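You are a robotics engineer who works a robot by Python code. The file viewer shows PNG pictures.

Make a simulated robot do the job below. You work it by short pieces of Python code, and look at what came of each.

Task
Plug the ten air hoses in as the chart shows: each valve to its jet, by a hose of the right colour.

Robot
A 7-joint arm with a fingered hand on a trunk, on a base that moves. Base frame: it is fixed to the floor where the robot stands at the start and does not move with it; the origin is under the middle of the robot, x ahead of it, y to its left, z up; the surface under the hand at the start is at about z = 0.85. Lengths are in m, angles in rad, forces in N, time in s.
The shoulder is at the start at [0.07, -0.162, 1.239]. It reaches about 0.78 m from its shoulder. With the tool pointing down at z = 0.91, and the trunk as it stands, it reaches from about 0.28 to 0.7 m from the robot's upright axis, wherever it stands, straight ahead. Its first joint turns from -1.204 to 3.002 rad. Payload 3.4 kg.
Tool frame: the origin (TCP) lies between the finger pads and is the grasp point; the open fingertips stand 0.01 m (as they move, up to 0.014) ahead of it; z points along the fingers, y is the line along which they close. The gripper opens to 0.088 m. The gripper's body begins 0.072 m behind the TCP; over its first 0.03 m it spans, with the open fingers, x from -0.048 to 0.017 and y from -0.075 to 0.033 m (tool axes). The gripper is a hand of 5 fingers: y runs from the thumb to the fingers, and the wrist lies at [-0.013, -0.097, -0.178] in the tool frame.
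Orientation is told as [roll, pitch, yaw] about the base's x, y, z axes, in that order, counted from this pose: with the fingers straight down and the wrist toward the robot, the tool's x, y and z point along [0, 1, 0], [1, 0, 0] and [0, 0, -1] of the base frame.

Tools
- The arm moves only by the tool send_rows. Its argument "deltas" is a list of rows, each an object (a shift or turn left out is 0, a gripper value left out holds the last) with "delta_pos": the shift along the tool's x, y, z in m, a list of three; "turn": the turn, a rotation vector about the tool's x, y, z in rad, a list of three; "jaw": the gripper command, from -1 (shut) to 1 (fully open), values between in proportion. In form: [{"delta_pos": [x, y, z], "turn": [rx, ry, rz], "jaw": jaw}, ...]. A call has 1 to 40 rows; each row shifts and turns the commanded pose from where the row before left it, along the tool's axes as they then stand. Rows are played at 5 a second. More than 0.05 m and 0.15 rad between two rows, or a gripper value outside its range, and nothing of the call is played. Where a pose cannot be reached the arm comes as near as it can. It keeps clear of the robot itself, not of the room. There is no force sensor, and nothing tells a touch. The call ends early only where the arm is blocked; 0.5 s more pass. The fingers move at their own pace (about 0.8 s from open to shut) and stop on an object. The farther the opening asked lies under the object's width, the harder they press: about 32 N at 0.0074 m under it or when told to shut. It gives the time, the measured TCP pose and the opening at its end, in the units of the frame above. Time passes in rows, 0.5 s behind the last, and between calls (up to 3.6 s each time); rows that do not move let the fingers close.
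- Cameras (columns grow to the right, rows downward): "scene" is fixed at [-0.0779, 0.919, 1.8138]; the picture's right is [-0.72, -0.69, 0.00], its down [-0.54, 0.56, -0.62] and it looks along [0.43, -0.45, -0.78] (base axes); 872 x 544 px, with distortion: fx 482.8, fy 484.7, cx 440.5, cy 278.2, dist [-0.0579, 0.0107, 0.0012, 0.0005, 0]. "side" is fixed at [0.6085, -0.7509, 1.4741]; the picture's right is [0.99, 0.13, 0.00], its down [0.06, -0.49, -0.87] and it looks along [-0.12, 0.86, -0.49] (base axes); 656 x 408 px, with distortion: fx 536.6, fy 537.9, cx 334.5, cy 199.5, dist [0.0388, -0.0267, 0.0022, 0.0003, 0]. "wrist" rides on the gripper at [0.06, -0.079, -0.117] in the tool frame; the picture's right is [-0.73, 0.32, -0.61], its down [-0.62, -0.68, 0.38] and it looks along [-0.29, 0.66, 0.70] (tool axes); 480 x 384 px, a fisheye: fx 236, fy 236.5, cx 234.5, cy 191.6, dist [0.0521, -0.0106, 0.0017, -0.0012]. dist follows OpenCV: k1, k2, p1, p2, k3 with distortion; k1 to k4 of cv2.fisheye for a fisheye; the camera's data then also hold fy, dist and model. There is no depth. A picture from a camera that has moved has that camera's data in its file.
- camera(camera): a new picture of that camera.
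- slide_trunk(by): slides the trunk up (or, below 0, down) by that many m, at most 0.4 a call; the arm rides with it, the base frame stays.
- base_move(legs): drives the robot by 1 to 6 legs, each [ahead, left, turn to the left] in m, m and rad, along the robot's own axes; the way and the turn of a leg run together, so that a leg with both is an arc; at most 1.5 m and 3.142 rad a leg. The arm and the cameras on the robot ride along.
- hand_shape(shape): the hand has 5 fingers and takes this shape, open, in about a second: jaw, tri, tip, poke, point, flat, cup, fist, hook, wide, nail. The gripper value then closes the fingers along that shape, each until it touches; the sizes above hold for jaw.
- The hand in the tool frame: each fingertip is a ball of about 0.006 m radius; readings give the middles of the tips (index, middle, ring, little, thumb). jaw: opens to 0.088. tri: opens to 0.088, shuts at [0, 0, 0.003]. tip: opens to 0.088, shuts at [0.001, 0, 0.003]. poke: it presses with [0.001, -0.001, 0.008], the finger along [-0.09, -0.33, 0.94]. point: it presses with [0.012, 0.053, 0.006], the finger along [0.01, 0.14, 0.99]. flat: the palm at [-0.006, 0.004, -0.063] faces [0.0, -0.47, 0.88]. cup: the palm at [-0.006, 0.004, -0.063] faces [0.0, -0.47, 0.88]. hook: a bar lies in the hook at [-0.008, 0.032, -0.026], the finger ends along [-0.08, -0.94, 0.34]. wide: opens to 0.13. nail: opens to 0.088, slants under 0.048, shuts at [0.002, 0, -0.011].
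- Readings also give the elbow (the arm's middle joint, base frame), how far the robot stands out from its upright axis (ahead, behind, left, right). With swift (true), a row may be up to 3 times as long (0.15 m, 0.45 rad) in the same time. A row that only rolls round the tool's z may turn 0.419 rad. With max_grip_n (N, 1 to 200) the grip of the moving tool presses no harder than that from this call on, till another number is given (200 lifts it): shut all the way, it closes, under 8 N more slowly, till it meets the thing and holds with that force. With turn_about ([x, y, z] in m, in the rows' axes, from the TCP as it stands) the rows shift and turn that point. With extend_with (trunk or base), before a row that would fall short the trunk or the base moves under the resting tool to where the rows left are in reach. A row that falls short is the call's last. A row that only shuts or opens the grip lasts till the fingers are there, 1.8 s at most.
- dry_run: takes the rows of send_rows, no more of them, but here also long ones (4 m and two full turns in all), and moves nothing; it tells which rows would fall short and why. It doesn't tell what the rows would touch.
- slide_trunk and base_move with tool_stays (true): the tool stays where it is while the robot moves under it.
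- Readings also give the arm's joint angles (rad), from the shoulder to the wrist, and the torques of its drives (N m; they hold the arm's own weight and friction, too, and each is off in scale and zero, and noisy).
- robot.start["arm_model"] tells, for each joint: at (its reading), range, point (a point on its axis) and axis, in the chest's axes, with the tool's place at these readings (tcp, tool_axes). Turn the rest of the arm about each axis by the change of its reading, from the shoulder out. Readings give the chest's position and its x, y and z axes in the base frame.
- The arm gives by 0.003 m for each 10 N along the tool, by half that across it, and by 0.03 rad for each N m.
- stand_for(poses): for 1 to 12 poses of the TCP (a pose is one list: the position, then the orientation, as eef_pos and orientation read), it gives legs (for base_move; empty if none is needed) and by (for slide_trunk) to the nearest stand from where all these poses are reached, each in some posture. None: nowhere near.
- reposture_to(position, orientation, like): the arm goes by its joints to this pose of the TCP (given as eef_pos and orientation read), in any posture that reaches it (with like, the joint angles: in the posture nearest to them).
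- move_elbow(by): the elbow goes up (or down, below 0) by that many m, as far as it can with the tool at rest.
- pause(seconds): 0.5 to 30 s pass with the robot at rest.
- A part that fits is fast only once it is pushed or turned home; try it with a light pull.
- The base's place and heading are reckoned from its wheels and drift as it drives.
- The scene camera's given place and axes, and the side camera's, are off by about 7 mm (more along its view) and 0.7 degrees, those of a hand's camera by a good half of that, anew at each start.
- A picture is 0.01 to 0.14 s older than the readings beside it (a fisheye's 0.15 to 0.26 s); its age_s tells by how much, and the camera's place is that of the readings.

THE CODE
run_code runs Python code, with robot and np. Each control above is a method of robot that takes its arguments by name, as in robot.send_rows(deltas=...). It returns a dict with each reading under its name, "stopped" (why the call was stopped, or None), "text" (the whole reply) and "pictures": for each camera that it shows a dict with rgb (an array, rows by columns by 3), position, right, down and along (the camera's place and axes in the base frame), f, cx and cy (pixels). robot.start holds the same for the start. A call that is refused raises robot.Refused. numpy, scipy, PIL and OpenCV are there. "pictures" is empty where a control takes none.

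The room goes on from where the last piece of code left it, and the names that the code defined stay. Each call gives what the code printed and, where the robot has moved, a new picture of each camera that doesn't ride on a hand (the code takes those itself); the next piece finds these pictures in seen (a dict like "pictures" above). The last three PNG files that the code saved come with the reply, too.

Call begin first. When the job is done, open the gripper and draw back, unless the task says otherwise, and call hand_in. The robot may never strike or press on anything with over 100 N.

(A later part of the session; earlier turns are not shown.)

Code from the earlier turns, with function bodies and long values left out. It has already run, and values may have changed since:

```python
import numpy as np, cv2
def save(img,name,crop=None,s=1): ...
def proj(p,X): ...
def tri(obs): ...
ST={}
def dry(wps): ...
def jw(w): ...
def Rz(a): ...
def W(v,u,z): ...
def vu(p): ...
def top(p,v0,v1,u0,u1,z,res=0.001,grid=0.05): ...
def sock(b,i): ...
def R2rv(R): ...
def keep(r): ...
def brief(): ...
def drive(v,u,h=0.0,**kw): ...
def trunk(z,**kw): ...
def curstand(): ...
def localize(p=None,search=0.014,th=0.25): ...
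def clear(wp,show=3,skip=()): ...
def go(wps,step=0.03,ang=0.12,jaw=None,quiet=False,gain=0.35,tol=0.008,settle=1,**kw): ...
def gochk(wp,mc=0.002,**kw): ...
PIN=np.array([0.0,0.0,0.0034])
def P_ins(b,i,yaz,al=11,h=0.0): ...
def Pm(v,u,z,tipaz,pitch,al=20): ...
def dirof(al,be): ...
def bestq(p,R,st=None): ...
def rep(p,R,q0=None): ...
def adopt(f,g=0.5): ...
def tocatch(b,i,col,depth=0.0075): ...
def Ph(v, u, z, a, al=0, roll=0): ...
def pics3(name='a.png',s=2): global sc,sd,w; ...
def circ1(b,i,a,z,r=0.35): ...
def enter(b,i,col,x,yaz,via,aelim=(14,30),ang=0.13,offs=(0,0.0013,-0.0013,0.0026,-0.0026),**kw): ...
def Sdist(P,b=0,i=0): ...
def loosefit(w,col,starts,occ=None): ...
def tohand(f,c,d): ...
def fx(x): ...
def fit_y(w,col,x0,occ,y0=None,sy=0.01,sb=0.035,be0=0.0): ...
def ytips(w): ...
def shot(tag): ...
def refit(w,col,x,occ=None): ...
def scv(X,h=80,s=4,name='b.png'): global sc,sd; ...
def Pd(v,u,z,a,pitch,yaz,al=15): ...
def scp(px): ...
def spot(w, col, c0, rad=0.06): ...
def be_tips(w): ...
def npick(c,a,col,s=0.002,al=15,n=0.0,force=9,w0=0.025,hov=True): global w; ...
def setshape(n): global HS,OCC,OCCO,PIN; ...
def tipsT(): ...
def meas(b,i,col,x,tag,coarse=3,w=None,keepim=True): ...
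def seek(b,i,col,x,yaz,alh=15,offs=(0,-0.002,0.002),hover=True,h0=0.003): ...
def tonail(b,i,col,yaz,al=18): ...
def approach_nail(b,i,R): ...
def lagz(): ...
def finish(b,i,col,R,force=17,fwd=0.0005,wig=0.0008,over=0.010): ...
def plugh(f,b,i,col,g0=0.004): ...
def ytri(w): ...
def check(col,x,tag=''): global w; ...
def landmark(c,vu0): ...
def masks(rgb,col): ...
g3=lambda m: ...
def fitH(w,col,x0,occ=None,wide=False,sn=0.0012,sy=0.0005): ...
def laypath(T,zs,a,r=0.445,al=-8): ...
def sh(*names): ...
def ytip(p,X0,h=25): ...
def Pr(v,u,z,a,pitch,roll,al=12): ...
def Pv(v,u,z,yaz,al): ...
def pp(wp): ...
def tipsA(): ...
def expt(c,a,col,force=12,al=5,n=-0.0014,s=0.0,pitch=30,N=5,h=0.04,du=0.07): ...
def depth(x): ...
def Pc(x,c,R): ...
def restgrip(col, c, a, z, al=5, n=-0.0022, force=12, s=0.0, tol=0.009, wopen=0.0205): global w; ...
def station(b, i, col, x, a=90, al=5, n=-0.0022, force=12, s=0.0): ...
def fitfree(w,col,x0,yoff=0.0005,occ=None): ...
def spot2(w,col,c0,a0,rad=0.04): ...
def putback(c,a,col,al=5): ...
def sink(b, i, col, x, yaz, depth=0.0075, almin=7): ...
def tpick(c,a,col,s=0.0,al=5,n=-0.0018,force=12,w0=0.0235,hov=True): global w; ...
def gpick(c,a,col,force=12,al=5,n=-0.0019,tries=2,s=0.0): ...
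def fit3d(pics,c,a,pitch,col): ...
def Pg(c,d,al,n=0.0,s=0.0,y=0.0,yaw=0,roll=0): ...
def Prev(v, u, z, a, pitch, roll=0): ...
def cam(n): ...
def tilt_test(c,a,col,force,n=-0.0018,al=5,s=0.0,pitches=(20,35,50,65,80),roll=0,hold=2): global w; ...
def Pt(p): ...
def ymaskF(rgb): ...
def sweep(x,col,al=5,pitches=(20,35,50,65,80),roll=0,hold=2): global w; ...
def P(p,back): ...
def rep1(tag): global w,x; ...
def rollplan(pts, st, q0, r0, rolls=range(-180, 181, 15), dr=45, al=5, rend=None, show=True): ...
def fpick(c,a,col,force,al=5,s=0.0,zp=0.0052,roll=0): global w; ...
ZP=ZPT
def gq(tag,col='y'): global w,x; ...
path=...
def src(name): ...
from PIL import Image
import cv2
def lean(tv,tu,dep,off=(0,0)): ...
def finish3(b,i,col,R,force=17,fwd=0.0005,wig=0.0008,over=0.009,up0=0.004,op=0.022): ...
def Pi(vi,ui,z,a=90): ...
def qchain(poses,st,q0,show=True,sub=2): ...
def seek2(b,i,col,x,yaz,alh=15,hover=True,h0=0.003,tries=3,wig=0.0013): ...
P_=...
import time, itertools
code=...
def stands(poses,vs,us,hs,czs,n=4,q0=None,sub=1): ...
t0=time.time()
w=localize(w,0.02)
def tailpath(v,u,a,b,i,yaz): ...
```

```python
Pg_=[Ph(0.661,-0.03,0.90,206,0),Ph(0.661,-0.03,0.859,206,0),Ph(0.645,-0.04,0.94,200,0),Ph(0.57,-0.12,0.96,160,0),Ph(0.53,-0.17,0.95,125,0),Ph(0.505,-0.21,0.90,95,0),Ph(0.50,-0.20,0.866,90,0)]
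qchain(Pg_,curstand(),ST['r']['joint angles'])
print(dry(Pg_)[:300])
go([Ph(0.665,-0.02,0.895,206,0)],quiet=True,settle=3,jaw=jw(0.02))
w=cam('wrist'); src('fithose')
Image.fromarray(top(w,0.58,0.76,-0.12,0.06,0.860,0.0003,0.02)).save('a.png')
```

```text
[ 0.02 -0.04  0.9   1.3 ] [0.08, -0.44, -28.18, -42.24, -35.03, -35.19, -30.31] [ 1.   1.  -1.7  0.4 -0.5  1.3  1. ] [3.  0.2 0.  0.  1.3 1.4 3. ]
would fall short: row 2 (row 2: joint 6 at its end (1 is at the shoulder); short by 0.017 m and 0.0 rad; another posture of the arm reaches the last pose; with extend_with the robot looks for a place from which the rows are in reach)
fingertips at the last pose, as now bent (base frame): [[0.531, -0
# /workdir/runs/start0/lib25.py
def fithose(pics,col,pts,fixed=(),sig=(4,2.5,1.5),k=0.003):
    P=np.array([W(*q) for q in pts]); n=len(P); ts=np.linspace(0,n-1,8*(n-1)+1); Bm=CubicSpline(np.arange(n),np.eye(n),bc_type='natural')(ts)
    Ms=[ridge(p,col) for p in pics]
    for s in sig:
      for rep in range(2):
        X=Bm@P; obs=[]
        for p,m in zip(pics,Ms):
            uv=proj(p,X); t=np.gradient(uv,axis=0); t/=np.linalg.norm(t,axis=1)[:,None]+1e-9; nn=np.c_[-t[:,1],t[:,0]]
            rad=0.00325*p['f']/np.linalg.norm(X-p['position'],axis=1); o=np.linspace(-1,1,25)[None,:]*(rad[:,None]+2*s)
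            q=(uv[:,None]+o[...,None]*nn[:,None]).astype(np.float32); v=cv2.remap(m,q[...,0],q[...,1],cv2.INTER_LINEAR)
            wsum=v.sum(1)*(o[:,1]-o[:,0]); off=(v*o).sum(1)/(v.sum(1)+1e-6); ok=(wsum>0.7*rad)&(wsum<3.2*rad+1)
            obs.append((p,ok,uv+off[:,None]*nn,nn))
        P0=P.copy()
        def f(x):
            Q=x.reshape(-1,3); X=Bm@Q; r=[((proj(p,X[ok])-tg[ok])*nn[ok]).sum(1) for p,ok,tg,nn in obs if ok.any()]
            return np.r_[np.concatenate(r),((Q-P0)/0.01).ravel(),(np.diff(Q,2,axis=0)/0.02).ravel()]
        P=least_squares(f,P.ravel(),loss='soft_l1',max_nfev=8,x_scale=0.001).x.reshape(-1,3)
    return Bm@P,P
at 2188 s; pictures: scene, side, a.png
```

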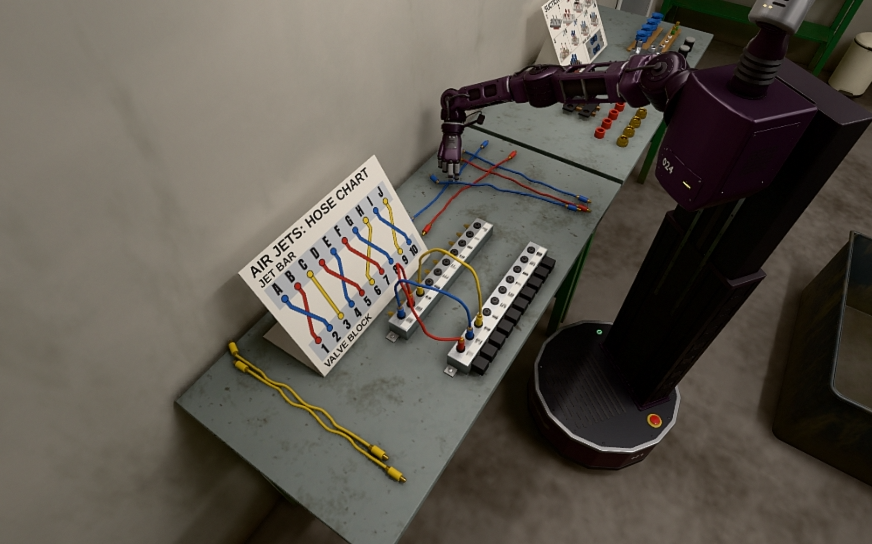

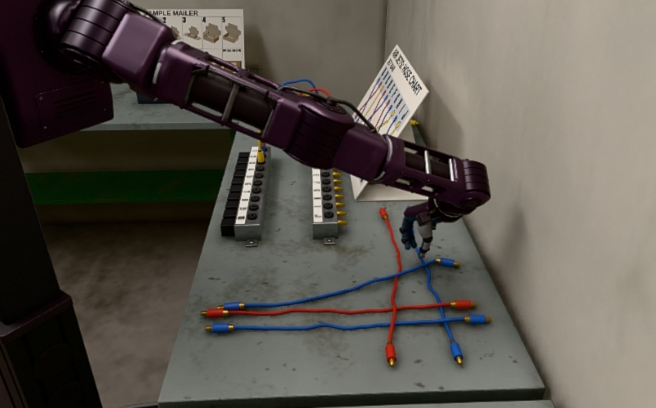

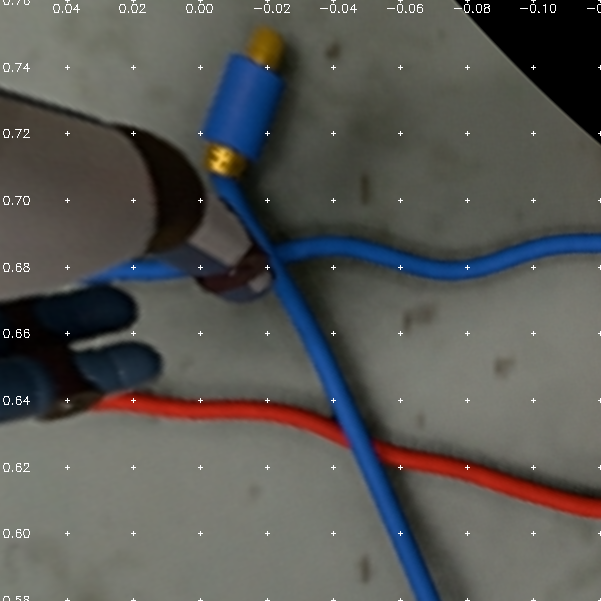

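```python
for al in (-15,15):
  for a_ in (195,205):
    Pg_=[Ph(0.660,-0.0335,0.90,a_,al),Ph(0.660,-0.0335,0.859,a_,al),Ph(0.645,-0.04,0.94,a_-5,al),Ph(0.57,-0.12,0.96,160,al/2),Ph(0.53,-0.17,0.95,125,0),Ph(0.505,-0.21,0.90,95,0),Ph(0.50,-0.20,0.866,90,0)]
    print(al,a_,vu(Pg_[0][1][:,2]).round(2)); qchain(Pg_,curstand(),ST['r']['joint angles'])
```

```text
-15 195 [ 0.25  0.07 -0.97]
[ 0.02 -0.04  0.9   1.3 ] [0.69, 0.66, 0.85, 0.67, 0.43, 0.16, 0.32] [ 0.4  1.3 -1.   1.1 -0.6  0.7  1.2] [ 0.6  1.7 -2.   2.  -0.3 -0.9  2.7]
-15 205 [ 0.23  0.11 -0.97]
[ 0.02 -0.04  0.9   1.3 ] [0.5, 0.47, 0.67, 0.67, 0.44, 0.21, 0.32] [ 0.5  1.3 -1.1  1.  -0.6  0.9  1. ] [ 0.6  1.7 -2.   2.  -0.3 -0.9  2.7]
15 195 [-0.25 -0.07 -0.97]
[ 0.02 -0.04  0.9   1.3 ] [-0.75, -1.1, 0.04, 0.76, 0.48, 0.42, 0.32] [ 0.9  1.1 -1.4  0.5 -0.7  1.4  1.4] [ 0.5  1.7 -1.9  2.  -0.3 -0.9  2.7]
15 205 [-0.23 -0.11 -0.97]
[ 0.02 -0.04  0.9   1.3 ] [-1.26, -1.53, -1.65, 0.76, 0.48, 0.44, 0.32] [ 0.9  1.  -1.4  0.5 -0.7  1.4  1.3] [ 0.5  1.7 -1.9  2.  -0.3 -0.9  2.7]
at 2188 s; pictures: none, as the robot has not moved
```

```python
go([Ph(0.660,-0.0335,0.885,205,-10),Ph(0.660,-0.0335,0.866,205,-10)+(0.008,)],quiet=True,settle=2,jaw=jw(0.02))
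go([Ph(0.660,-0.0335,0.8585,205,-10)],step=0.004,quiet=True,settle=3,gain=0)
w0=cam('wrist'); print(vu(ST['mp']+ST['mR']@PIN))
keep(robot.send_rows(deltas=[{'jaw':-1},{'jaw':-1},{},{}],max_grip_n=8))
go([Ph(0.657,-0.035,0.89,205,-10)],step=0.01,quiet=True,settle=2)
w=cam('wrist'); print(tipsA())
Image.fromarray(np.hstack([cv2.resize(k['rgb'][120:300,130:330],None,fx=3,fy=3,interpolation=cv2.INTER_CUBIC) for k in (w0,w)])).save('a.png')
```

```text
[ 0.66   -0.0315  0.8574]
[[  8.    3.    3.4]
 [ -8.2   5.    5. ]
 [-21.2  -4.  -54.2]
 [-31.   -5.5 -57.4]
 [  0.  -11.    4.2]]
at 2195 s; pictures: scene, side, a.png
```

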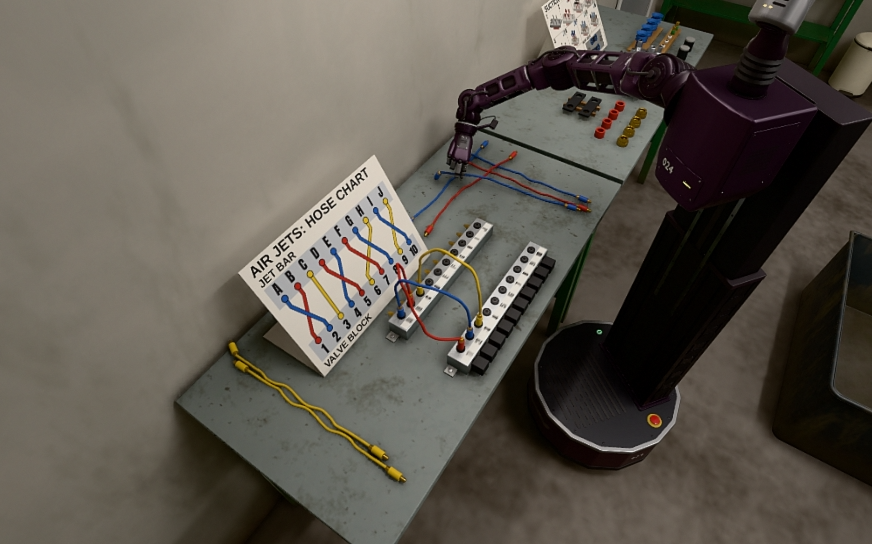

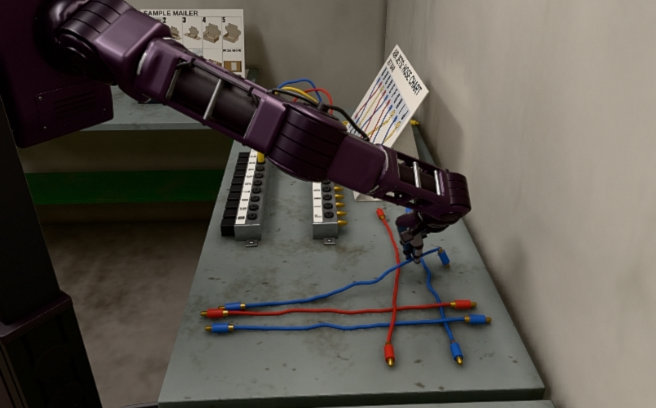

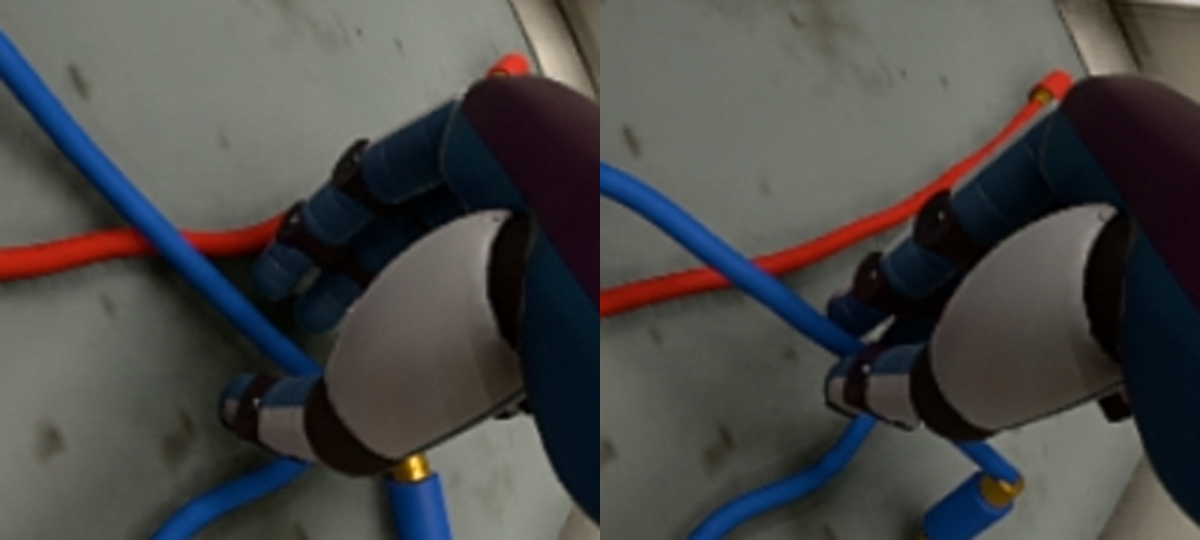

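```python
wp=[Ph(0.645,-0.04,0.95,200,-10),Ph(0.57,-0.12,0.97,160,-5),Ph(0.53,-0.20,0.96,125,0),Ph(0.505,-0.235,0.93,100,0)]
gochk(wp,step=0.025,ang=0.1,quiet=True,settle=3)
print(brief())
```

```text
t2201 vuz[0.5051, -0.2356, 0.9325] w0.0000 q[1.56, 2.33, -2.35, 2.1, 0.27, -0.52, 1.33] elb[0.26, -0.39, 1.29] base[0.022, -0.042, 0.9] cz1.302
at 2202 s; pictures: scene, side
```

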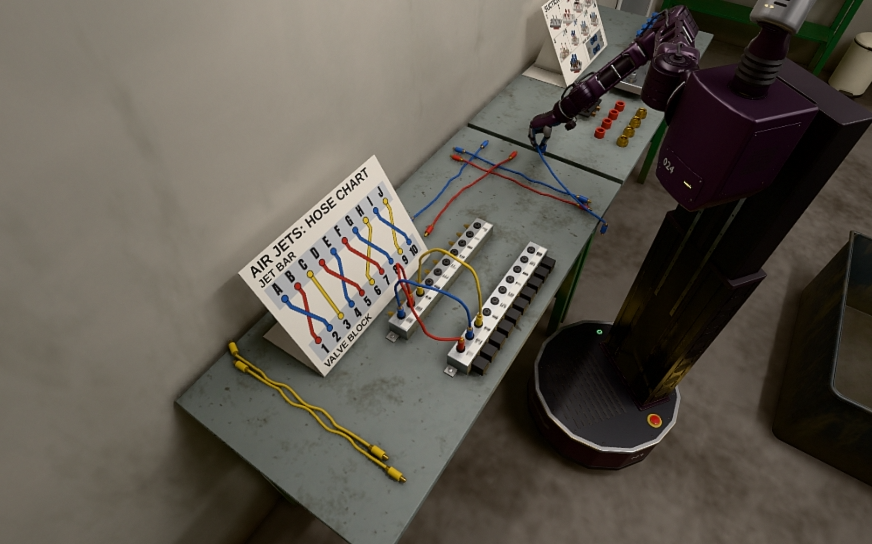

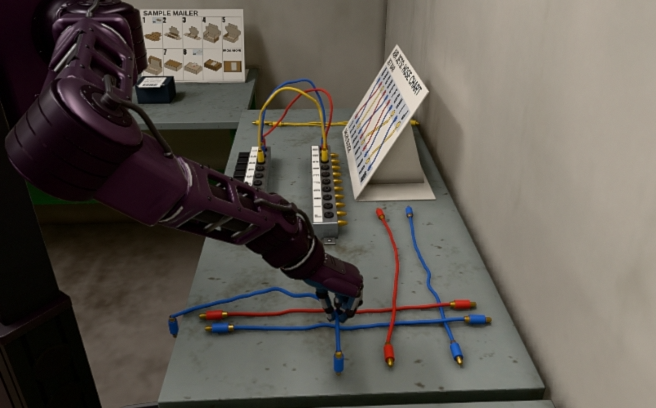

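```python
def hp(al1):
    return [Ph(0.505,-0.235,0.9325,100,0),Ph(0.50,-0.20,1.05,115,al1/2),Ph(0.44,-0.10,1.17,125,al1),Ph(0.36,-0.02,1.26,128,al1),Ph(0.32,0.035,1.25,128,al1),Ph(0.41,-0.09,1.14,128,al1),Ph(0.47,-0.18,1.02,128,al1/2),Ph(0.505,-0.235,0.875,128,0)]
q=ST['r']['joint angles']
for al1 in (-15,-35):
    o=stands(hp(al1),[-0.2,-0.12,-0.05],[-0.2,-0.1,0.0],[0.3,0.6,0.9],[1.3,1.42],q0=q)
```

```text
[-0.12 -0.2   0.3   1.3 ] [0.58, 0.45, 0.36, 0.35, 0.34, 0.38, 0.6, 0.79] [ 1.2  0.8 -1.7  1.5  0.7 -0.8  1.2] [ 1.2  0.7 -1.8  1.2  1.2 -0.4  0.3]
[-0.05 -0.2   0.3   1.3 ] [0.43, 0.35, 0.33, 0.34, 0.32, 0.33, 0.47, 0.77] [ 1.3  0.9 -1.8  1.8  0.5 -1.   1.5] [ 1.1  0.9 -1.8  1.6  0.7 -0.5  0.9]
[-0.12 -0.1   0.3   1.3 ] [0.71, 0.5, 0.32, 0.32, 0.34, 0.35, 0.68, 0.86] [ 1.2  1.  -1.6  1.5  0.8 -0.7  1. ] [ 1.1  0.9 -1.7  1.1  1.7 -0.4 -0.3]
[-0.2 -0.2  0.6  1.3] [0.75, 0.51, 0.29, 0.25, 0.27, 0.33, 0.69, 0.77] [ 1.1  1.  -1.6  1.2  0.9 -0.7  1. ] [ 1.   0.9 -1.5  0.8  1.9 -0.4 -0.4]
[-0.12 -0.2   0.3   1.3 ] [0.58, 0.35, 0.23, 0.24, 0.2, 0.22, 0.46, 0.75] [ 1.2  0.8 -1.7  1.5  0.7 -0.8  1.2] [ 1.2  0.7 -1.8  1.2  1.2 -0.4  0.3]
[-0.12 -0.1   0.3   1.3 ] [0.71, 0.38, 0.19, 0.23, 0.25, 0.16, 0.55, 0.79] [ 1.2  1.  -1.6  1.5  0.8 -0.7  1. ] [ 1.1  0.9 -1.8  1.1  1.7 -0.3 -0.3]
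[-0.2 -0.2  0.6  1.3] [0.75, 0.4, 0.16, 0.15, 0.16, 0.15, 0.58, 0.77] [ 1.1  1.  -1.6  1.2  0.9 -0.7  1. ] [ 1.   0.9 -1.5  0.8  1.9 -0.4 -0.4]
[-0.12 -0.2   0.3   1.42] [0.81, 0.42, 0.18, 0.21, 0.14, 0.15, 0.59, 0.13] [ 0.9  0.6 -1.6  1.   0.5 -0.6  1.2] [ 0.9  0.3 -2.1  0.2 -0.   0.4  1.9]
at 2202 s; pictures: none, as the robot has not moved
```

```python
drive(-0.06,-0.09,0.6,tool_stays=True)
drive(-0.12,-0.12,0.3,tool_stays=True)
wp=[Ph(0.51,-0.20,1.05,115,-10),Ph(0.47,-0.12,1.17,125,-20),Ph(0.39,-0.04,1.255,128,-20),Ph(0.34,0.0,1.26,128,-20)]
gochk(wp,step=0.02,ang=0.1,quiet=True,settle=5)
print(brief())
```

```text
drive t2206 vuz[0.5055, -0.2355, 0.9333] w0.0000 q[1.72, 1.54, -2.45, 1.91, 0.4, -0.65, 1.56] elb[0.29, -0.42, 1.28] base[-0.056, -0.095, 0.599] cz1.301 
drive t2209 vuz[0.5068, -0.234, 0.9329] w0.0000 q[1.6, 0.84, -2.37, 1.48, 0.7, -0.49, 1.54] elb[0.27, -0.39, 1.29] base[-0.124, -0.114, 0.306] cz1.304 
t2217 vuz[0.3385, 0.0007, 1.265] w0.0000 q[2.4, 0.37, -2.05, 2.02, 1.47, -1.18, 1.15] elb[0.22, -0.27, 1.51] base[-0.123, -0.114, 0.306] cz1.304
at 2218 s; pictures: scene, side
```

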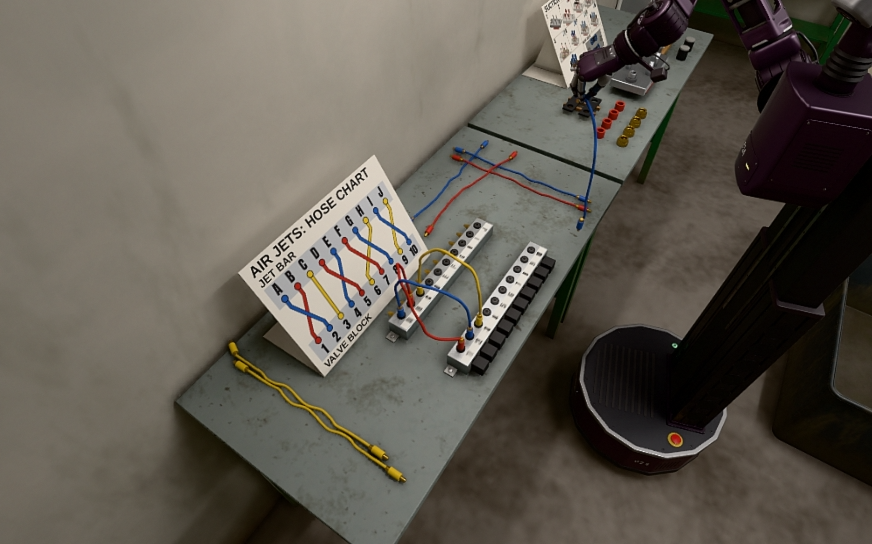

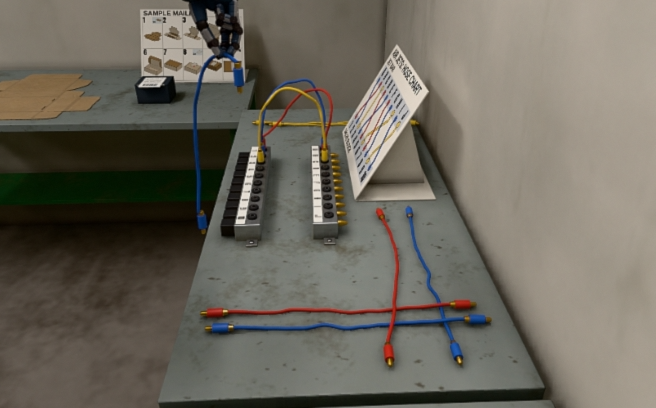

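```python
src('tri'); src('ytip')
sc=seen['scene']; sd=seen['side']
sc=cam('scene'); sd=cam('side')
Image.fromarray(np.hstack([cv2.resize(sc['rgb'][205:245,560:600],None,fx=10,fy=10,interpolation=cv2.INTER_CUBIC),cv2.resize(sd['rgb'][200:240,183:223],None,fx=10,fy=10,interpolation=cv2.INTER_CUBIC)])).save('a.png')
```

```text
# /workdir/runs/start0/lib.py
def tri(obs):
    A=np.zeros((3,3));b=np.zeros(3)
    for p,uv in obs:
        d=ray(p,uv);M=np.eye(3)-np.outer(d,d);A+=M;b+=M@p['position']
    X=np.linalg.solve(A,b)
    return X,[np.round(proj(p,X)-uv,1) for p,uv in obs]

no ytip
at 2223 s; pictures: a.png
```

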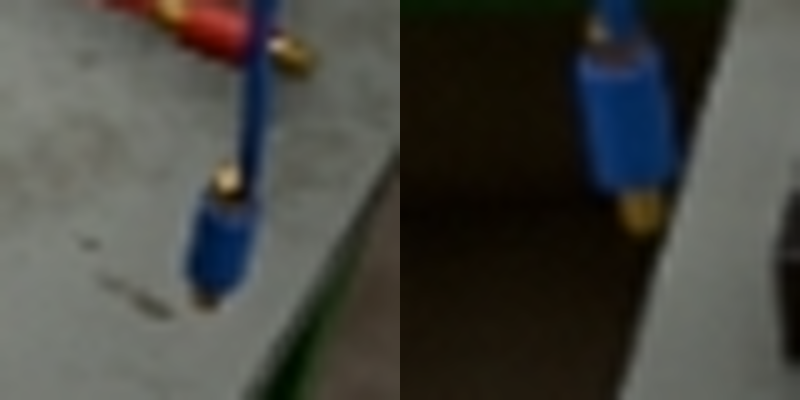

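```python
X,e=tri([(sc,np.array([560+20.0,205+29.7])),(sd,np.array([183+23.7,200+22.7]))]); print(vu(X),e, vu(X-(ST['mp']+ST['mR']@PIN)))
```

```text
[0.259  0.0377 0.9298] [array([-3.3, -0.9]), array([-4.6,  0.5])] [-0.08    0.0381 -0.3318]
at 2223 s; pictures: none, as the robot has not moved
```

```python
go([Ph(0.345,0.015,1.225,126,-20)],step=0.01,quiet=True,settle=3)
keep(robot.pause(seconds=8))
def btip(pic,guess,col='b',rad=28):
    # lowest coloured blob (the hanging plug's body) near the guess
    u0=np.round(proj(pic,guess)).astype(int); im=pic['rgb'][u0[1]-rad:u0[1]+rad,u0[0]-rad:u0[0]+rad]
    m=masks(im,col)[0]; k=cv2.GaussianBlur(m.astype(np.float32),(0,0),2.2); i=np.unravel_index(k.argmax(),k.shape); return np.array([u0[0]-rad+i[1],u0[1]-rad+i[0]],float)
for k in range(3):
    sc=cam('scene'); sd=cam('side'); g=W(0.305,0.055,0.915)
    X,e=tri([(sc,btip(sc,g)),(sd,btip(sd,g))]); print(vu(X).round(3),e); keep(robot.pause(seconds=0.7))
```

```text
[0.264 0.064 0.909] [array([0., 0.]), array([ 0., -0.])]
[0.264 0.064 0.909] [array([0., 0.]), array([ 0., -0.])]
[0.264 0.064 0.909] [array([0., 0.]), array([ 0., -0.])]
at 2239 s; pictures: scene, side
```

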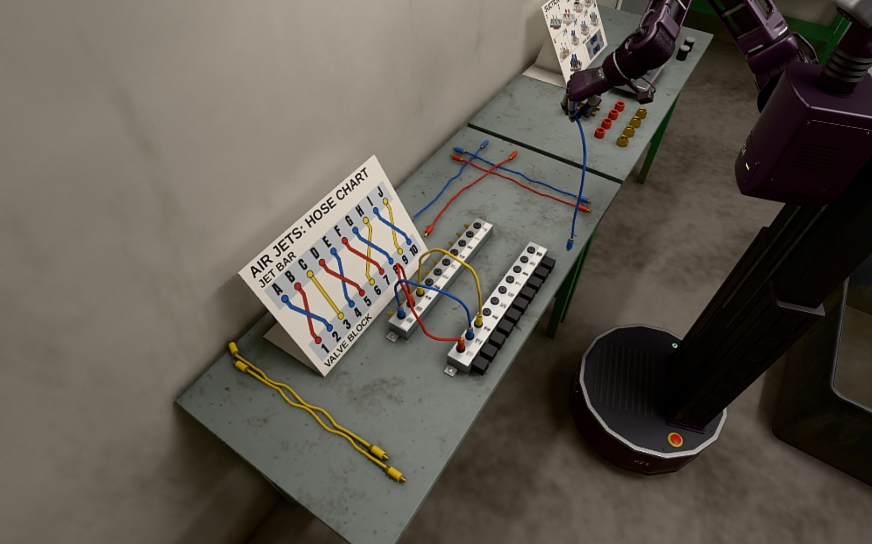

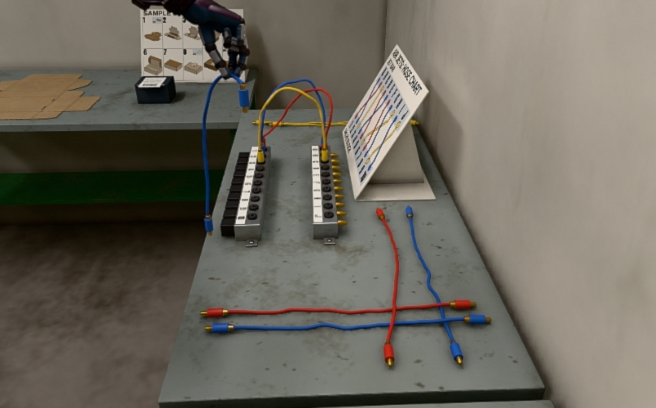

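```python
T=np.array([0.303,0.060]); dd=np.array([np.cos(np.radians(303)),np.sin(np.radians(303))])
go([Ph(0.386,0.010,1.222,125,-20)],step=0.003,quiet=True,settle=4)
wp=[Ph(0.386,0.008,1.188,125,-20)+(0.006,)]+[Ph(*(T+dd*d),z,124,al) for z,d,al in ((1.165,0.14,-20),(1.125,0.205,-20),(1.05,0.28,-15),(0.96,0.335,-8))]
gochk(wp,step=0.015,quiet=True,settle=3); print(brief())
```

```text
t2250 vuz[0.4851, -0.2193, 0.9646] w0.0000 q[1.61, 0.97, -2.2, 1.64, 0.81, -0.51, 0.9] elb[0.25, -0.42, 1.29] base[-0.123, -0.114, 0.306] cz1.300
at 2251 s; pictures: scene, side
```

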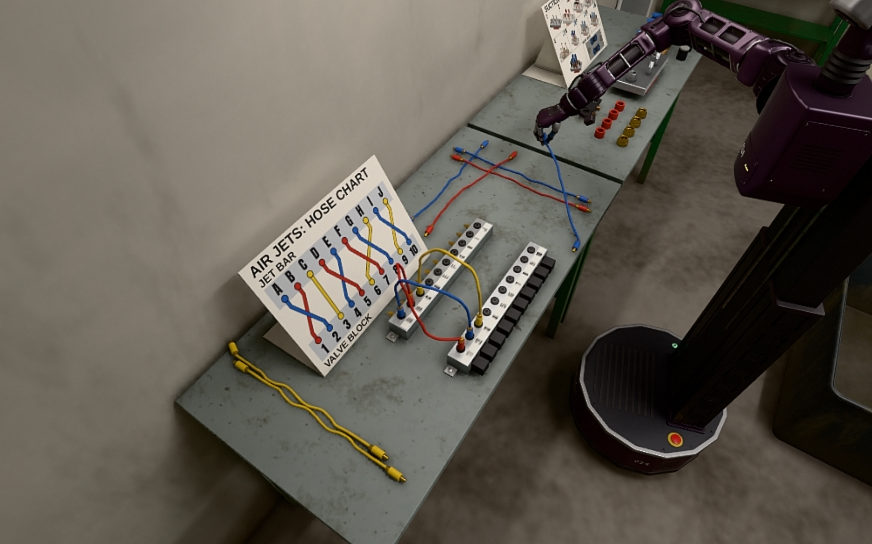

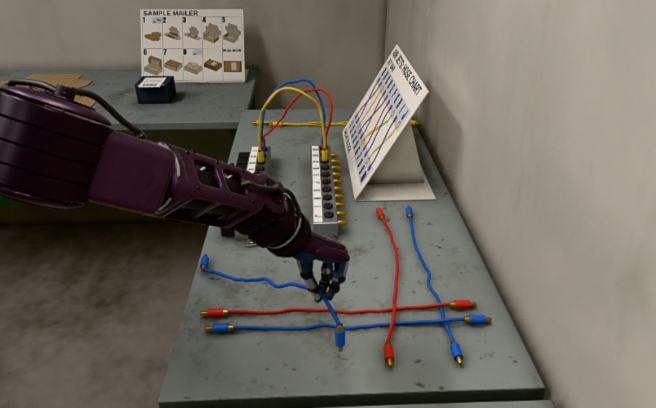

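```python
sc=cam('scene'); sd=cam('side'); g=W(0.262,0.02,0.858)
X,e=tri([(sc,btip(sc,g)),(sd,btip(sd,g))]); print(vu(X).round(3),e)
gochk([Ph(0.535,-0.225,0.96,124,-5),Ph(0.53,-0.23,0.915,120,0)],step=0.01,quiet=True,settle=3)
sc=cam('scene'); sd=cam('side'); g=W(0.285,0.0,0.858)
X,e=tri([(sc,btip(sc,g)),(sd,btip(sd,g))]); print(vu(X).round(3),e)
```

```text
[0.258 0.008 0.865] [array([-0.7, -0.2]), array([-1. ,  0.1])]
[0.298 0.008 0.866] [array([-0.6, -0.2]), array([-0.8,  0.1])]
at 2256 s; pictures: scene, side
```

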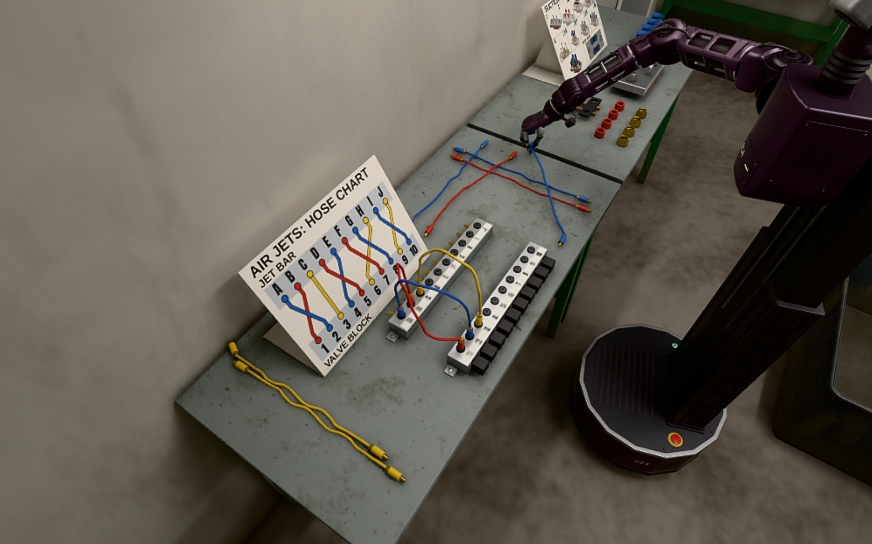

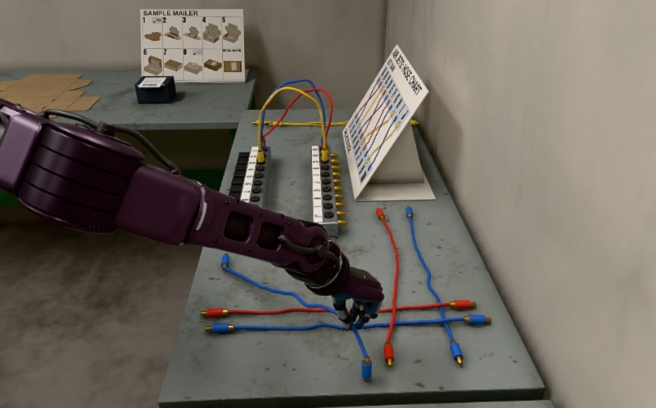

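```python
gochk([Ph(0.522,-0.218,0.89,120,0),Ph(0.520,-0.215,0.866,120,0)],step=0.006,quiet=True,settle=2)
keep(robot.send_rows(deltas=[{'jaw':jw(v_)} for v_ in (0.006,0.012,0.02,0.027)]+[{}],max_grip_n=12))
go([Ph(0.52,-0.215,0.90,120,0)+(0.008,),Ph(0.50,-0.15,1.02,110,0)],quiet=True,settle=3)
w=cam('wrist'); print(brief())
```

```text
t2263 vuz[0.499, -0.148, 1.0254] w0.0258 q[1.57, 0.88, -1.9, 1.65, 0.96, -0.83, 1.04] elb[0.27, -0.39, 1.29] base[-0.123, -0.114, 0.306] cz1.298
at 2263 s; pictures: scene, side
```

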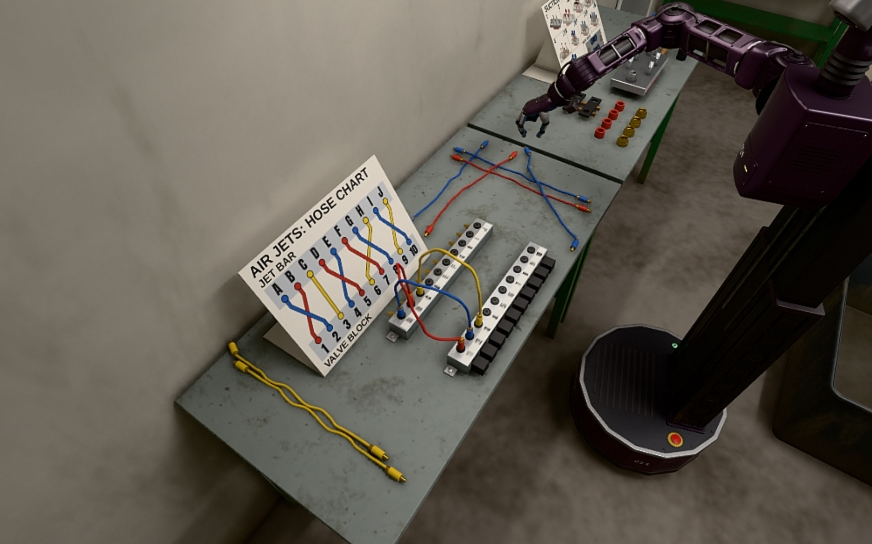

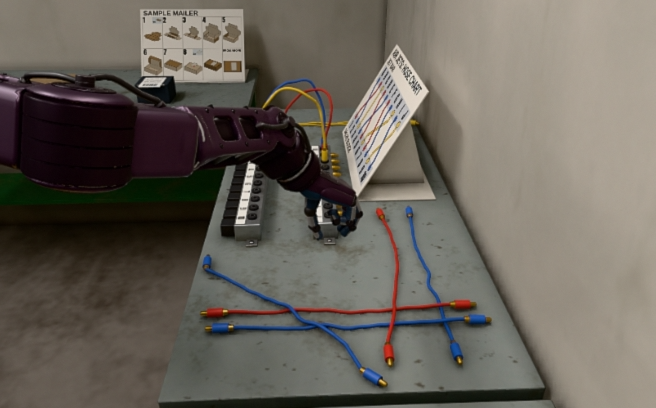

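```python
def dec(p,R,al=5):
    d=vu(R@dirof(np.radians(al),0)); a=np.degrees(np.arctan2(d[1],d[0]))%360; pit=-np.degrees(np.arcsin(d[2]))
    R0=Pr(0,0,0,a,pit,0,al)[1]; r=-np.degrees(R2rv(R@R0.T)@(R@dirof(np.radians(al),0)))
    print(vu(p+R@PIN).round(3),'a %.0f pitch %.0f roll %.0f'%(a,pit,r),'y',vu(R[:,1]).round(2),'z',vu(R[:,2]).round(2))
for p,R in path: dec(p,R)
dec(*P_ins(0,2,108,13,0.01)); dec(*P_ins(1,3,112,15,0.01))
```

```text
[0.4   0.335 0.93 ] a 102 pitch -14 roll -0 y [ 0.98  0.21 -0.  ] z [-0.07  0.32 -0.95]
[0.365 0.335 1.03 ] a 108 pitch -32 roll 10 y [0.97 0.22 0.15] z [-0.02  0.62 -0.79]
[0.325 0.335 1.13 ] a 114 pitch -48 roll 25 y [0.96 0.08 0.28] z [ 0.09  0.84 -0.54]
[0.32  0.335 1.165] a 116 pitch -54 roll 35 y [ 0.94 -0.06  0.34] z [ 0.2   0.89 -0.41]
[0.325 0.32  1.12 ] a 114 pitch -20 roll 65 y [ 0.51 -0.11  0.85] z [ 0.73  0.57 -0.37]
[0.33 0.32 1.05] a 112 pitch 20 roll 85 y [-0.05  0.35  0.94] z [ 0.9   0.42 -0.11]
[0.335 0.335 1.   ] a 115 pitch 55 roll 85 y [-0.27  0.78  0.57] z [ 0.91  0.4  -0.12]
[0.342 0.362 0.965] a 130 pitch 78 roll 68 y [-0.3   0.94  0.19] z [ 0.93  0.33 -0.16]
[0.344 0.382 0.92 ] a 198 pitch 82 roll -0 y [-0.31  0.95  0.  ] z [ 0.93  0.3  -0.22]
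[0.504 0.344 0.92 ] a 202 pitch 80 roll -0 y [-0.37  0.93  0.  ] z [ 0.9   0.36 -0.26]
at 2263 s; pictures: none, as the robot has not moved
```

```python
def al_pt(v,u,z,tail,roll,droop=6):
    d=np.array([v-tail[0],u-tail[1]]); a=np.degrees(np.arctan2(d[1],d[0]))%360; h=z-ZP
    pit=-np.degrees(np.arctan2(h,np.linalg.norm(d)))-droop*min(1,h/0.15); return Pr(v,u,z,a,pit,roll,5)
def dragsim(pts,tail,L=0.41):
    t=np.array(tail,float); T=[]; prev=np.array(pts[0][:3])
    for p in pts:
        p=np.array(p[:3])
        for s in np.linspace(0,1,21)[1:]:
            q=prev+(p-prev)*s; r=np.sqrt(max(L*L-(q[2]-ZP)**2,0)); d=t-q[:2]; n=np.linalg.norm(d)
            if n>r: t=q[:2]+d/n*r
        T.append(t.copy()); prev=p
    return T
def mkpath(pts,tail,L=0.41):
    T=dragsim(pts,tail,L); return [al_pt(*p[:3],t,p[3]) for p,t in zip(pts,T)],T
pts=[(0.60,0.165,0.93,0),(0.575,0.135,1.03,10),(0.52,0.08,1.13,25),(0.45,0.10,1.19,35),(0.40,0.20,1.19,40),(0.41,0.26,1.175,45)]
A_,T=mkpath(pts,(0.585,-0.25)); print(np.round(T,3))
def down(b,i,yaz,a0):
    s=vu(sock(b,i)); return [Pr(s[0]-0.065,s[1]-0.075,1.125,a0,-20,65,5),Pr(s[0]-0.04,s[1]-0.065,1.055,a0+3,20,85,5),Pr(s[0]-0.02,s[1]-0.047,1.0,a0+10,55,85,5),Pr(s[0]-0.004,s[1]-0.02,0.965,yaz+22,78,68,5)]
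B_=down(1,3,108,100)
full=[Ph(0.607,0.18,0.858,105,5)]+A_+B_+[P_ins(1,3,108,15,0.01)]
for P_ in full: dec(*P_)
clear(full,4)
t0=time.time(); o=stands(full,[-0.04,0.03],[0.0,0.1,0.2,0.3],[0.4,0.7,1.0,1.3],[1.36,1.44]); print(time.time()-t0)
```

```text
[[ 0.585 -0.238]
 [ 0.585 -0.237]
 [ 0.583 -0.22 ]
 [ 0.549 -0.119]
 [ 0.502 -0.018]
 [ 0.49   0.013]]
[0.607 0.18  0.858] a 105 pitch 0 roll 0 y [0.97 0.26 0.  ] z [-0.02  0.08 -1.  ]
[0.6   0.165 0.93 ] a 88 pitch -13 roll 0 y [ 1.   -0.04  0.  ] z [ 0.01  0.31 -0.95]
[0.575 0.135 1.03 ] a 92 pitch -31 roll 10 y [ 0.99 -0.06  0.15] z [ 0.16  0.58 -0.8 ]
[0.52 0.08 1.13] a 102 pitch -48 roll 25 y [ 0.95 -0.12  0.28] z [ 0.26  0.8  -0.54]
[0.45 0.1  1.19] a 114 pitch -60 roll 35 y [ 0.95 -0.12  0.29] z [ 0.21  0.92 -0.33]
[0.4  0.2  1.19] a 115 pitch -60 roll 40 y [ 0.93 -0.18  0.32] z [ 0.28  0.91 -0.3 ]
[0.41  0.26  1.175] a 108 pitch -57 roll 45 y [ 0.85 -0.34  0.39] z [ 0.47  0.82 -0.31]
[0.439 0.269 1.125] a 100 pitch -20 roll 65 y [ 0.47 -0.23  0.85] z [ 0.85  0.38 -0.37]
[0.464 0.279 1.055] a 103 pitch 20 roll 85 y [0.01 0.35 0.94] z [ 0.96  0.27 -0.11]
[0.484 0.297 1.   ] a 110 pitch 55 roll 85 y [-0.2   0.8   0.57] z [ 0.94  0.32 -0.12]
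[0.5   0.324 0.965] a 130 pitch 78 roll 68 y [-0.3   0.94  0.19] z [ 0.93  0.33 -0.16]
[0.504 0.344 0.92 ] a 198 pitch 80 roll 0 y [-0.31  0.95  0.  ] z [ 0.92  0.3  -0.26]
clear [('vsock', 5, 'cam', '66/74'), ('valve', 9, 'cam', '66/74'), ('plug1_2', 13, 'idip', '74/74'), ('table', 15, 'thip', '0/74')]
[0.03 0.3  0.4  1.44] [0.78, 1.02, 0.9, 0.21, 0.19, 0.19, 0.16, 0.17, 0.39, 0.48, 0.75, 0.82] [ 0.5  0.7 -1.2  0.8  0.8 -0.2  0.7] [-0.   0.4 -0.5  1.2 -0.2  0.5 -0.9]
[0.03 0.   0.7  1.44] [0.55, 0.59, 0.66, 0.34, 0.13, 0.17, 0.43, 0.3, 0.18, 0.44, 0.58, 0.41] [ 0.6  0.3 -0.7  0.6  0.1 -0.5  1.1] [ 0.5  0.  -1.2  0.4 -1.9 -0.6  1.4]
[0.03 0.2  0.4  1.44] [0.79, 0.79, 0.79, 0.48, 0.23, 0.1, 0.17, 0.12, 0.42, 0.6, 0.71, 0.66] [ 0.5  0.5 -0.9  0.8  0.4 -0.4  0.7] [ 0.1  0.3 -0.7  1.   0.1  0.4 -1.2]
[0.03 0.   1.   1.44] [0.84, 0.59, 0.64, 0.3, 0.1, 0.08, 0.3, 0.32, 0.2, 0.45, 0.73, 0.71] [ 0.2  0.6 -0.5  0.9  0.1 -0.6  1.2] [ 0.3  0.3 -0.7  0.9 -1.8 -0.6  1.1]
9.281273365020752
at 2263 s; pictures: none, as the robot has not moved
```

```python
pts=[(0.60,0.165,0.93,0),(0.575,0.135,1.03,10),(0.51,0.07,1.14,25),(0.41,0.05,1.20,35),(0.35,0.13,1.20,40),(0.345,0.215,1.195,40),(0.39,0.26,1.175,45)]
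A_,T=mkpath(pts,(0.585,-0.25)); print(np.round(T,3))
B_=down(1,3,110,100); B_[0]=Pr(0.43,0.275,1.125,98,-20,65,5)
part1=[Ph(0.607,0.18,0.858,105,5)]+A_[:3]; part2=A_[2:]+B_+[P_ins(1,3,110,15,0.01)]
o1=stands(part1,[-0.04,0.0,0.03],[0.05,0.15,0.25],[0.5,0.8,1.1],[1.44])
o2=stands(part2,[-0.2,-0.14,-0.08],[0.05,0.15,0.25],[0.4,0.7,1.0],[1.44],q0=[0.3,0.8,-0.9,1.7,0.0,-0.8,1.5])
```

```text
[[ 0.585 -0.238]
 [ 0.585 -0.237]
 [ 0.582 -0.219]
 [ 0.54  -0.134]
 [ 0.482 -0.053]
 [ 0.448  0.006]
 [ 0.448  0.007]]
[0.   0.15 0.5  1.44] [0.55, 0.8, 0.84, 0.47] [ 0.6  0.4 -1.   0.6  0.5 -0.3  0.7] [-0.7  0.9  0.2  2.   0.1 -0.   1.7]
[0.   0.05 0.8  1.44] [0.64, 0.69, 0.76, 0.37] [ 0.5  0.5 -0.6  0.7  0.2 -0.4  1. ] [-0.8  0.6  0.4  2.1 -0.1 -0.2  1.8]
[0.03 0.15 0.5  1.44] [0.82, 0.73, 0.73, 0.38] [ 0.4  0.5 -0.8  0.9  0.3 -0.4  0.9] [-0.8  0.8  0.3  2.1  0.1 -0.   1.7]
[0.03 0.05 0.5  1.44] [0.46, 0.64, 0.73, 0.36] [ 0.6  0.2 -0.9  0.5  0.2 -0.4  1. ] [-0.4  0.8 -0.1  2.2 -0.3 -0.4  1.9]
[-0.08  0.15  0.7   1.44] [0.4, 0.2, 0.2, 0.14, 0.27, 0.55, 0.28, 0.39, 0.59, 0.53] [-0.8  0.9  0.4  1.7 -0.1  0.1  2.1] [ 0.5  0.4 -1.4  0.6 -2.1 -0.7  1.8]
[-0.08  0.15  1.    1.44] [0.19, 0.19, 0.16, 0.14, 0.21, 0.52, 0.26, 0.36, 0.56, 0.7] [-1.   0.5  0.9  1.7 -0.6  0.3  2.5] [ 0.2  0.7 -0.9  0.8 -2.1 -0.7  1.7]
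[-0.14  0.25  1.    1.44] [0.39, 0.22, 0.22, 0.18, 0.36, 0.12, 0.32, 0.23, 0.35, 0.07] [-0.8  0.7  1.1  1.1 -0.7  0.8  2.5] [ 0.2  0.5  0.1  0.2 -0.4  1.  -0.7]
[-0.08  0.05  1.    1.44] [0.29, 0.1, 0.19, 0.12, 0.32, 0.47, 0.27, 0.42, 0.63, 0.41] [-0.9  0.7  0.6  1.9  0.  -0.1  1.9] [ 0.5  0.4 -1.1  0.4 -2.  -0.7  1.8]
at 2263 s; pictures: none, as the robot has not moved
```

```python
def ride(P_,s0,s1):
    Rr=Rz(s1[2]-s0[2]); p=W(s1[0],s1[1],0)+Rr@(P_[0]-W(s0[0],s0[1],0)); return (p,Rr@P_[1])
for h in (0.5,0.7,0.9):
  for ub in (0.08,0.15):
    S1=(0.02,ub,h,1.44); S2=(-0.13,ub,h,1.44); S3=(-0.03,ub+0.03,h,1.44)
    pts=[(0.60,0.165,0.93,0),(0.575,0.135,1.03,10),(0.53,0.08,1.13,20),(0.51,0.06,1.195,25),(0.36,0.06,1.195,25),(0.34,0.14,1.195,35),(0.335,0.225,1.19,40),(0.435,0.255,1.19,45)]
    A_,T=mkpath(pts,(0.585,-0.25))
    p1=[Ph(0.607,0.18,0.858,105,5)]+A_[:3]+[Pr(0.51,0.06,1.195,118,-60,25,5)]
    p2=[ride(p1[-1],S1,S2),A_[5],Pr(0.335,0.225,1.19,110,-60,42,5)]
    B_=down(1,3,110,100); B_[0]=Pr(0.44,0.275,1.125,100,-20,65,5)
    p3=[ride(p2[-1],S2,S3)]+B_+[P_ins(1,3,110,15,0.01)]
    m,_,q=qchain(p1,S1,[0.5,0.5,-0.8,0.8,0.3,-0.4,0.9]); m,_,q=qchain(p2,S2,q); m,_,q=qchain(p3,S3,q); print()
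print(np.round(T,3))
```

```text
[0.02 0.08 0.5  1.44] [0.52, 0.68, 0.78, 0.45, 0.48] [ 0.6  0.3 -0.9  0.6  0.3 -0.4  0.9] [-0.6  1.1  0.1  2.   0.1  0.1  2. ]
[-0.13  0.08  0.5   1.44] [0.48, 0.4, 0.34] [-0.6  1.1  0.1  2.   0.2  0.1  1.9] [-0.2  0.2 -0.2  2.2 -0.4 -0.4  1.6]
[-0.03  0.11  0.5   1.44] [0.34, 0.47, 0.26, 0.44, 0.67, 0.46] [-0.2  0.3 -0.3  2.2 -0.6 -0.5  1.8] [ 0.6  0.2 -1.5  0.5 -2.  -0.7  1.7]

[0.02 0.15 0.5  1.44] [0.75, 0.76, 0.77, 0.51, 0.26] [ 0.5  0.5 -0.9  0.8  0.3 -0.4  0.9] [-0.9  1.1  0.4  1.9 -0.   0.4  2.2]
[-0.13  0.15  0.5   1.44] [0.31, 0.45, 0.26] [-0.8  1.   0.4  1.9 -0.2  0.4  2.3] [-0.4  0.4 -0.1  2.3 -0.4 -0.4  1.8]
[-0.03  0.18  0.5   1.44] [0.26, -0.25, 0.45, 0.58, 0.72, 0.67] [-0.4  0.4 -0.1  2.3 -0.4 -0.4  1.9] [ 0.3  0.3 -0.6  0.8 -0.   0.5 -1. ]

[0.02 0.08 0.7  1.44] [0.8, 0.68, 0.71, 0.41, 0.16] [ 0.4  0.5 -0.8  0.8  0.2 -0.5  1.1] [-1.   0.9  0.5  2.1 -0.   0.2  2.1]
[-0.13  0.08  0.7   1.44] [0.18, 0.36, 0.26] [-1.   0.9  0.5  2.1 -0.2  0.2  2.3] [-0.4  0.2 -0.   2.3 -0.6 -0.5  1.9]
[-0.03  0.11  0.7   1.44] [0.26, 0.49, 0.27, 0.44, 0.68, 0.75] [-0.4  0.3 -0.1  2.3 -0.7 -0.5  2. ] [ 0.4  0.4 -1.2  0.8 -2.  -0.6  1.5]

[0.02 0.15 0.7  1.44] [0.92, 0.79, 0.69, 0.2, 0.14] [ 0.3  0.7 -0.7  1.   0.3 -0.4  1.1] [-1.   0.7  0.7  1.9 -0.5  0.5  2.5]
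[-0.13  0.15  0.7   1.44] [0.17, 0.27, 0.2] [-1.   0.7  0.7  1.9 -0.6  0.5  2.6] [-0.6  0.3  0.2  2.3 -0.5 -0.3  2. ]
[-0.03  0.18  0.7   1.44] [0.2, -0.24, 0.44, 0.57, 0.79, 0.77] [-0.6  0.3  0.2  2.3 -0.5 -0.3  2. ] [ 0.1  0.4 -0.4  1.   0.   0.5 -1. ]

[0.02 0.08 0.9  1.44] [0.93, 0.71, 0.59, 0.2, 0.04] [ 0.2  0.7 -0.6  1.   0.2 -0.5  1.2] [-1.1  0.6  0.8  2.  -0.4  0.3  2.4]
[-0.13  0.08  0.9   1.44] [0.08, 0.23, 0.2] [-1.1  0.6  0.8  2.  -0.6  0.4  2.6] [-0.5  0.2  0.2  2.3 -0.6 -0.4  2. ]
[-0.03  0.11  0.9   1.44] [0.2, 0.49, 0.26, 0.43, 0.67, 0.81] [-0.5  0.2  0.2  2.3 -0.7 -0.4  2. ] [ 0.2  0.6 -0.9  0.9 -2.  -0.6  1.5]

[0.02 0.15 0.9  1.44] [1.01, 0.85, 0.37, 0.03, 0.13] [ 0.1  0.8 -0.6  1.   0.2 -0.4  1.3] [-1.   0.4  1.   1.9 -0.7  0.7  2.7]
[-0.13  0.15  0.9   1.44] [0.14, 0.17, 0.18] [-1.   0.4  1.   1.9 -0.7  0.7  2.7] [-0.7  0.2  0.4  2.3 -0.6 -0.2  2.1]
[-0.03  0.18  0.9   1.44] [0.18, -0.64, 0.41, 0.54, 0.79, 0.81] [-0.7  0.2  0.4  2.3 -0.5 -0.2  2. ] [-0.1  0.4 -0.2  1.   0.   0.5 -1. ]

[[ 0.585 -0.238]
 [ 0.585 -0.237]
 [ 0.583 -0.222]
 [ 0.57  -0.165]
 [ 0.527 -0.102]
 [ 0.48  -0.047]
 [ 0.444  0.011]
 [ 0.444  0.015]]
at 2263 s; pictures: none, as the robot has not moved
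```

```python
S1=(0.02,0.08,0.6,1.44); S2=(-0.13,0.08,0.6,1.44); S3=(-0.03,0.11,0.6,1.44)
trunk(1.44)
go([Ph(0.40,-0.22,1.10,90,0)],quiet=True)
drive(*S1[:3])
rep(*Ph(0.55,0.10,1.03,105,5),q0=[0.3,0.6,-0.7,1.4,0.3,-0.5,1.1])
go([Ph(0.585,0.15,0.95,105,5)],quiet=True,settle=3)
w=localize(cam('wrist'),0.025)
c,d,a,e=spot2(w,'r',W(0.607,0.18,ZP),105,0.04)
save(w['rgb'],'a.png',None,2)
```

```text
trunk t2266 vuz[0.498, -0.1466, 1.1663] w0.0258 q[1.58, 0.87, -1.92, 1.65, 0.96, -0.82, 1.05] elb[0.27, -0.39, 1.43] base[-0.123, -0.114, 0.306] cz1.439 
drive t2270 vuz[0.5531, 0.1183, 1.1057] w0.0258 q[1.34, 1.1, -1.9, 2.06, 0.48, -1.12, 1.67] elb[0.45, -0.16, 1.4] base[0.025, 0.073, 0.582] cz1.444 
like [ 0.41  1.05 -0.95  1.89  0.32 -1.    1.36] 0.41
repost t2272 vuz[0.5504, 0.0994, 1.0346] w0.0258 q[0.39, 1.03, -0.93, 1.9, 0.31, -1.02, 1.35] elb[0.38, -0.19, 1.29] base[0.025, 0.073, 0.582] cz1.446 
localize n 5 good 5 shift [-1.6 -3.9 -0.8] yaw -0.0021 tilt [ 0.     -0.0002] res 0.05
spot [0.6212 0.1732 0.8578] 97.3 r0.08 1696
at 2273 s; pictures: scene, side, a.png
```

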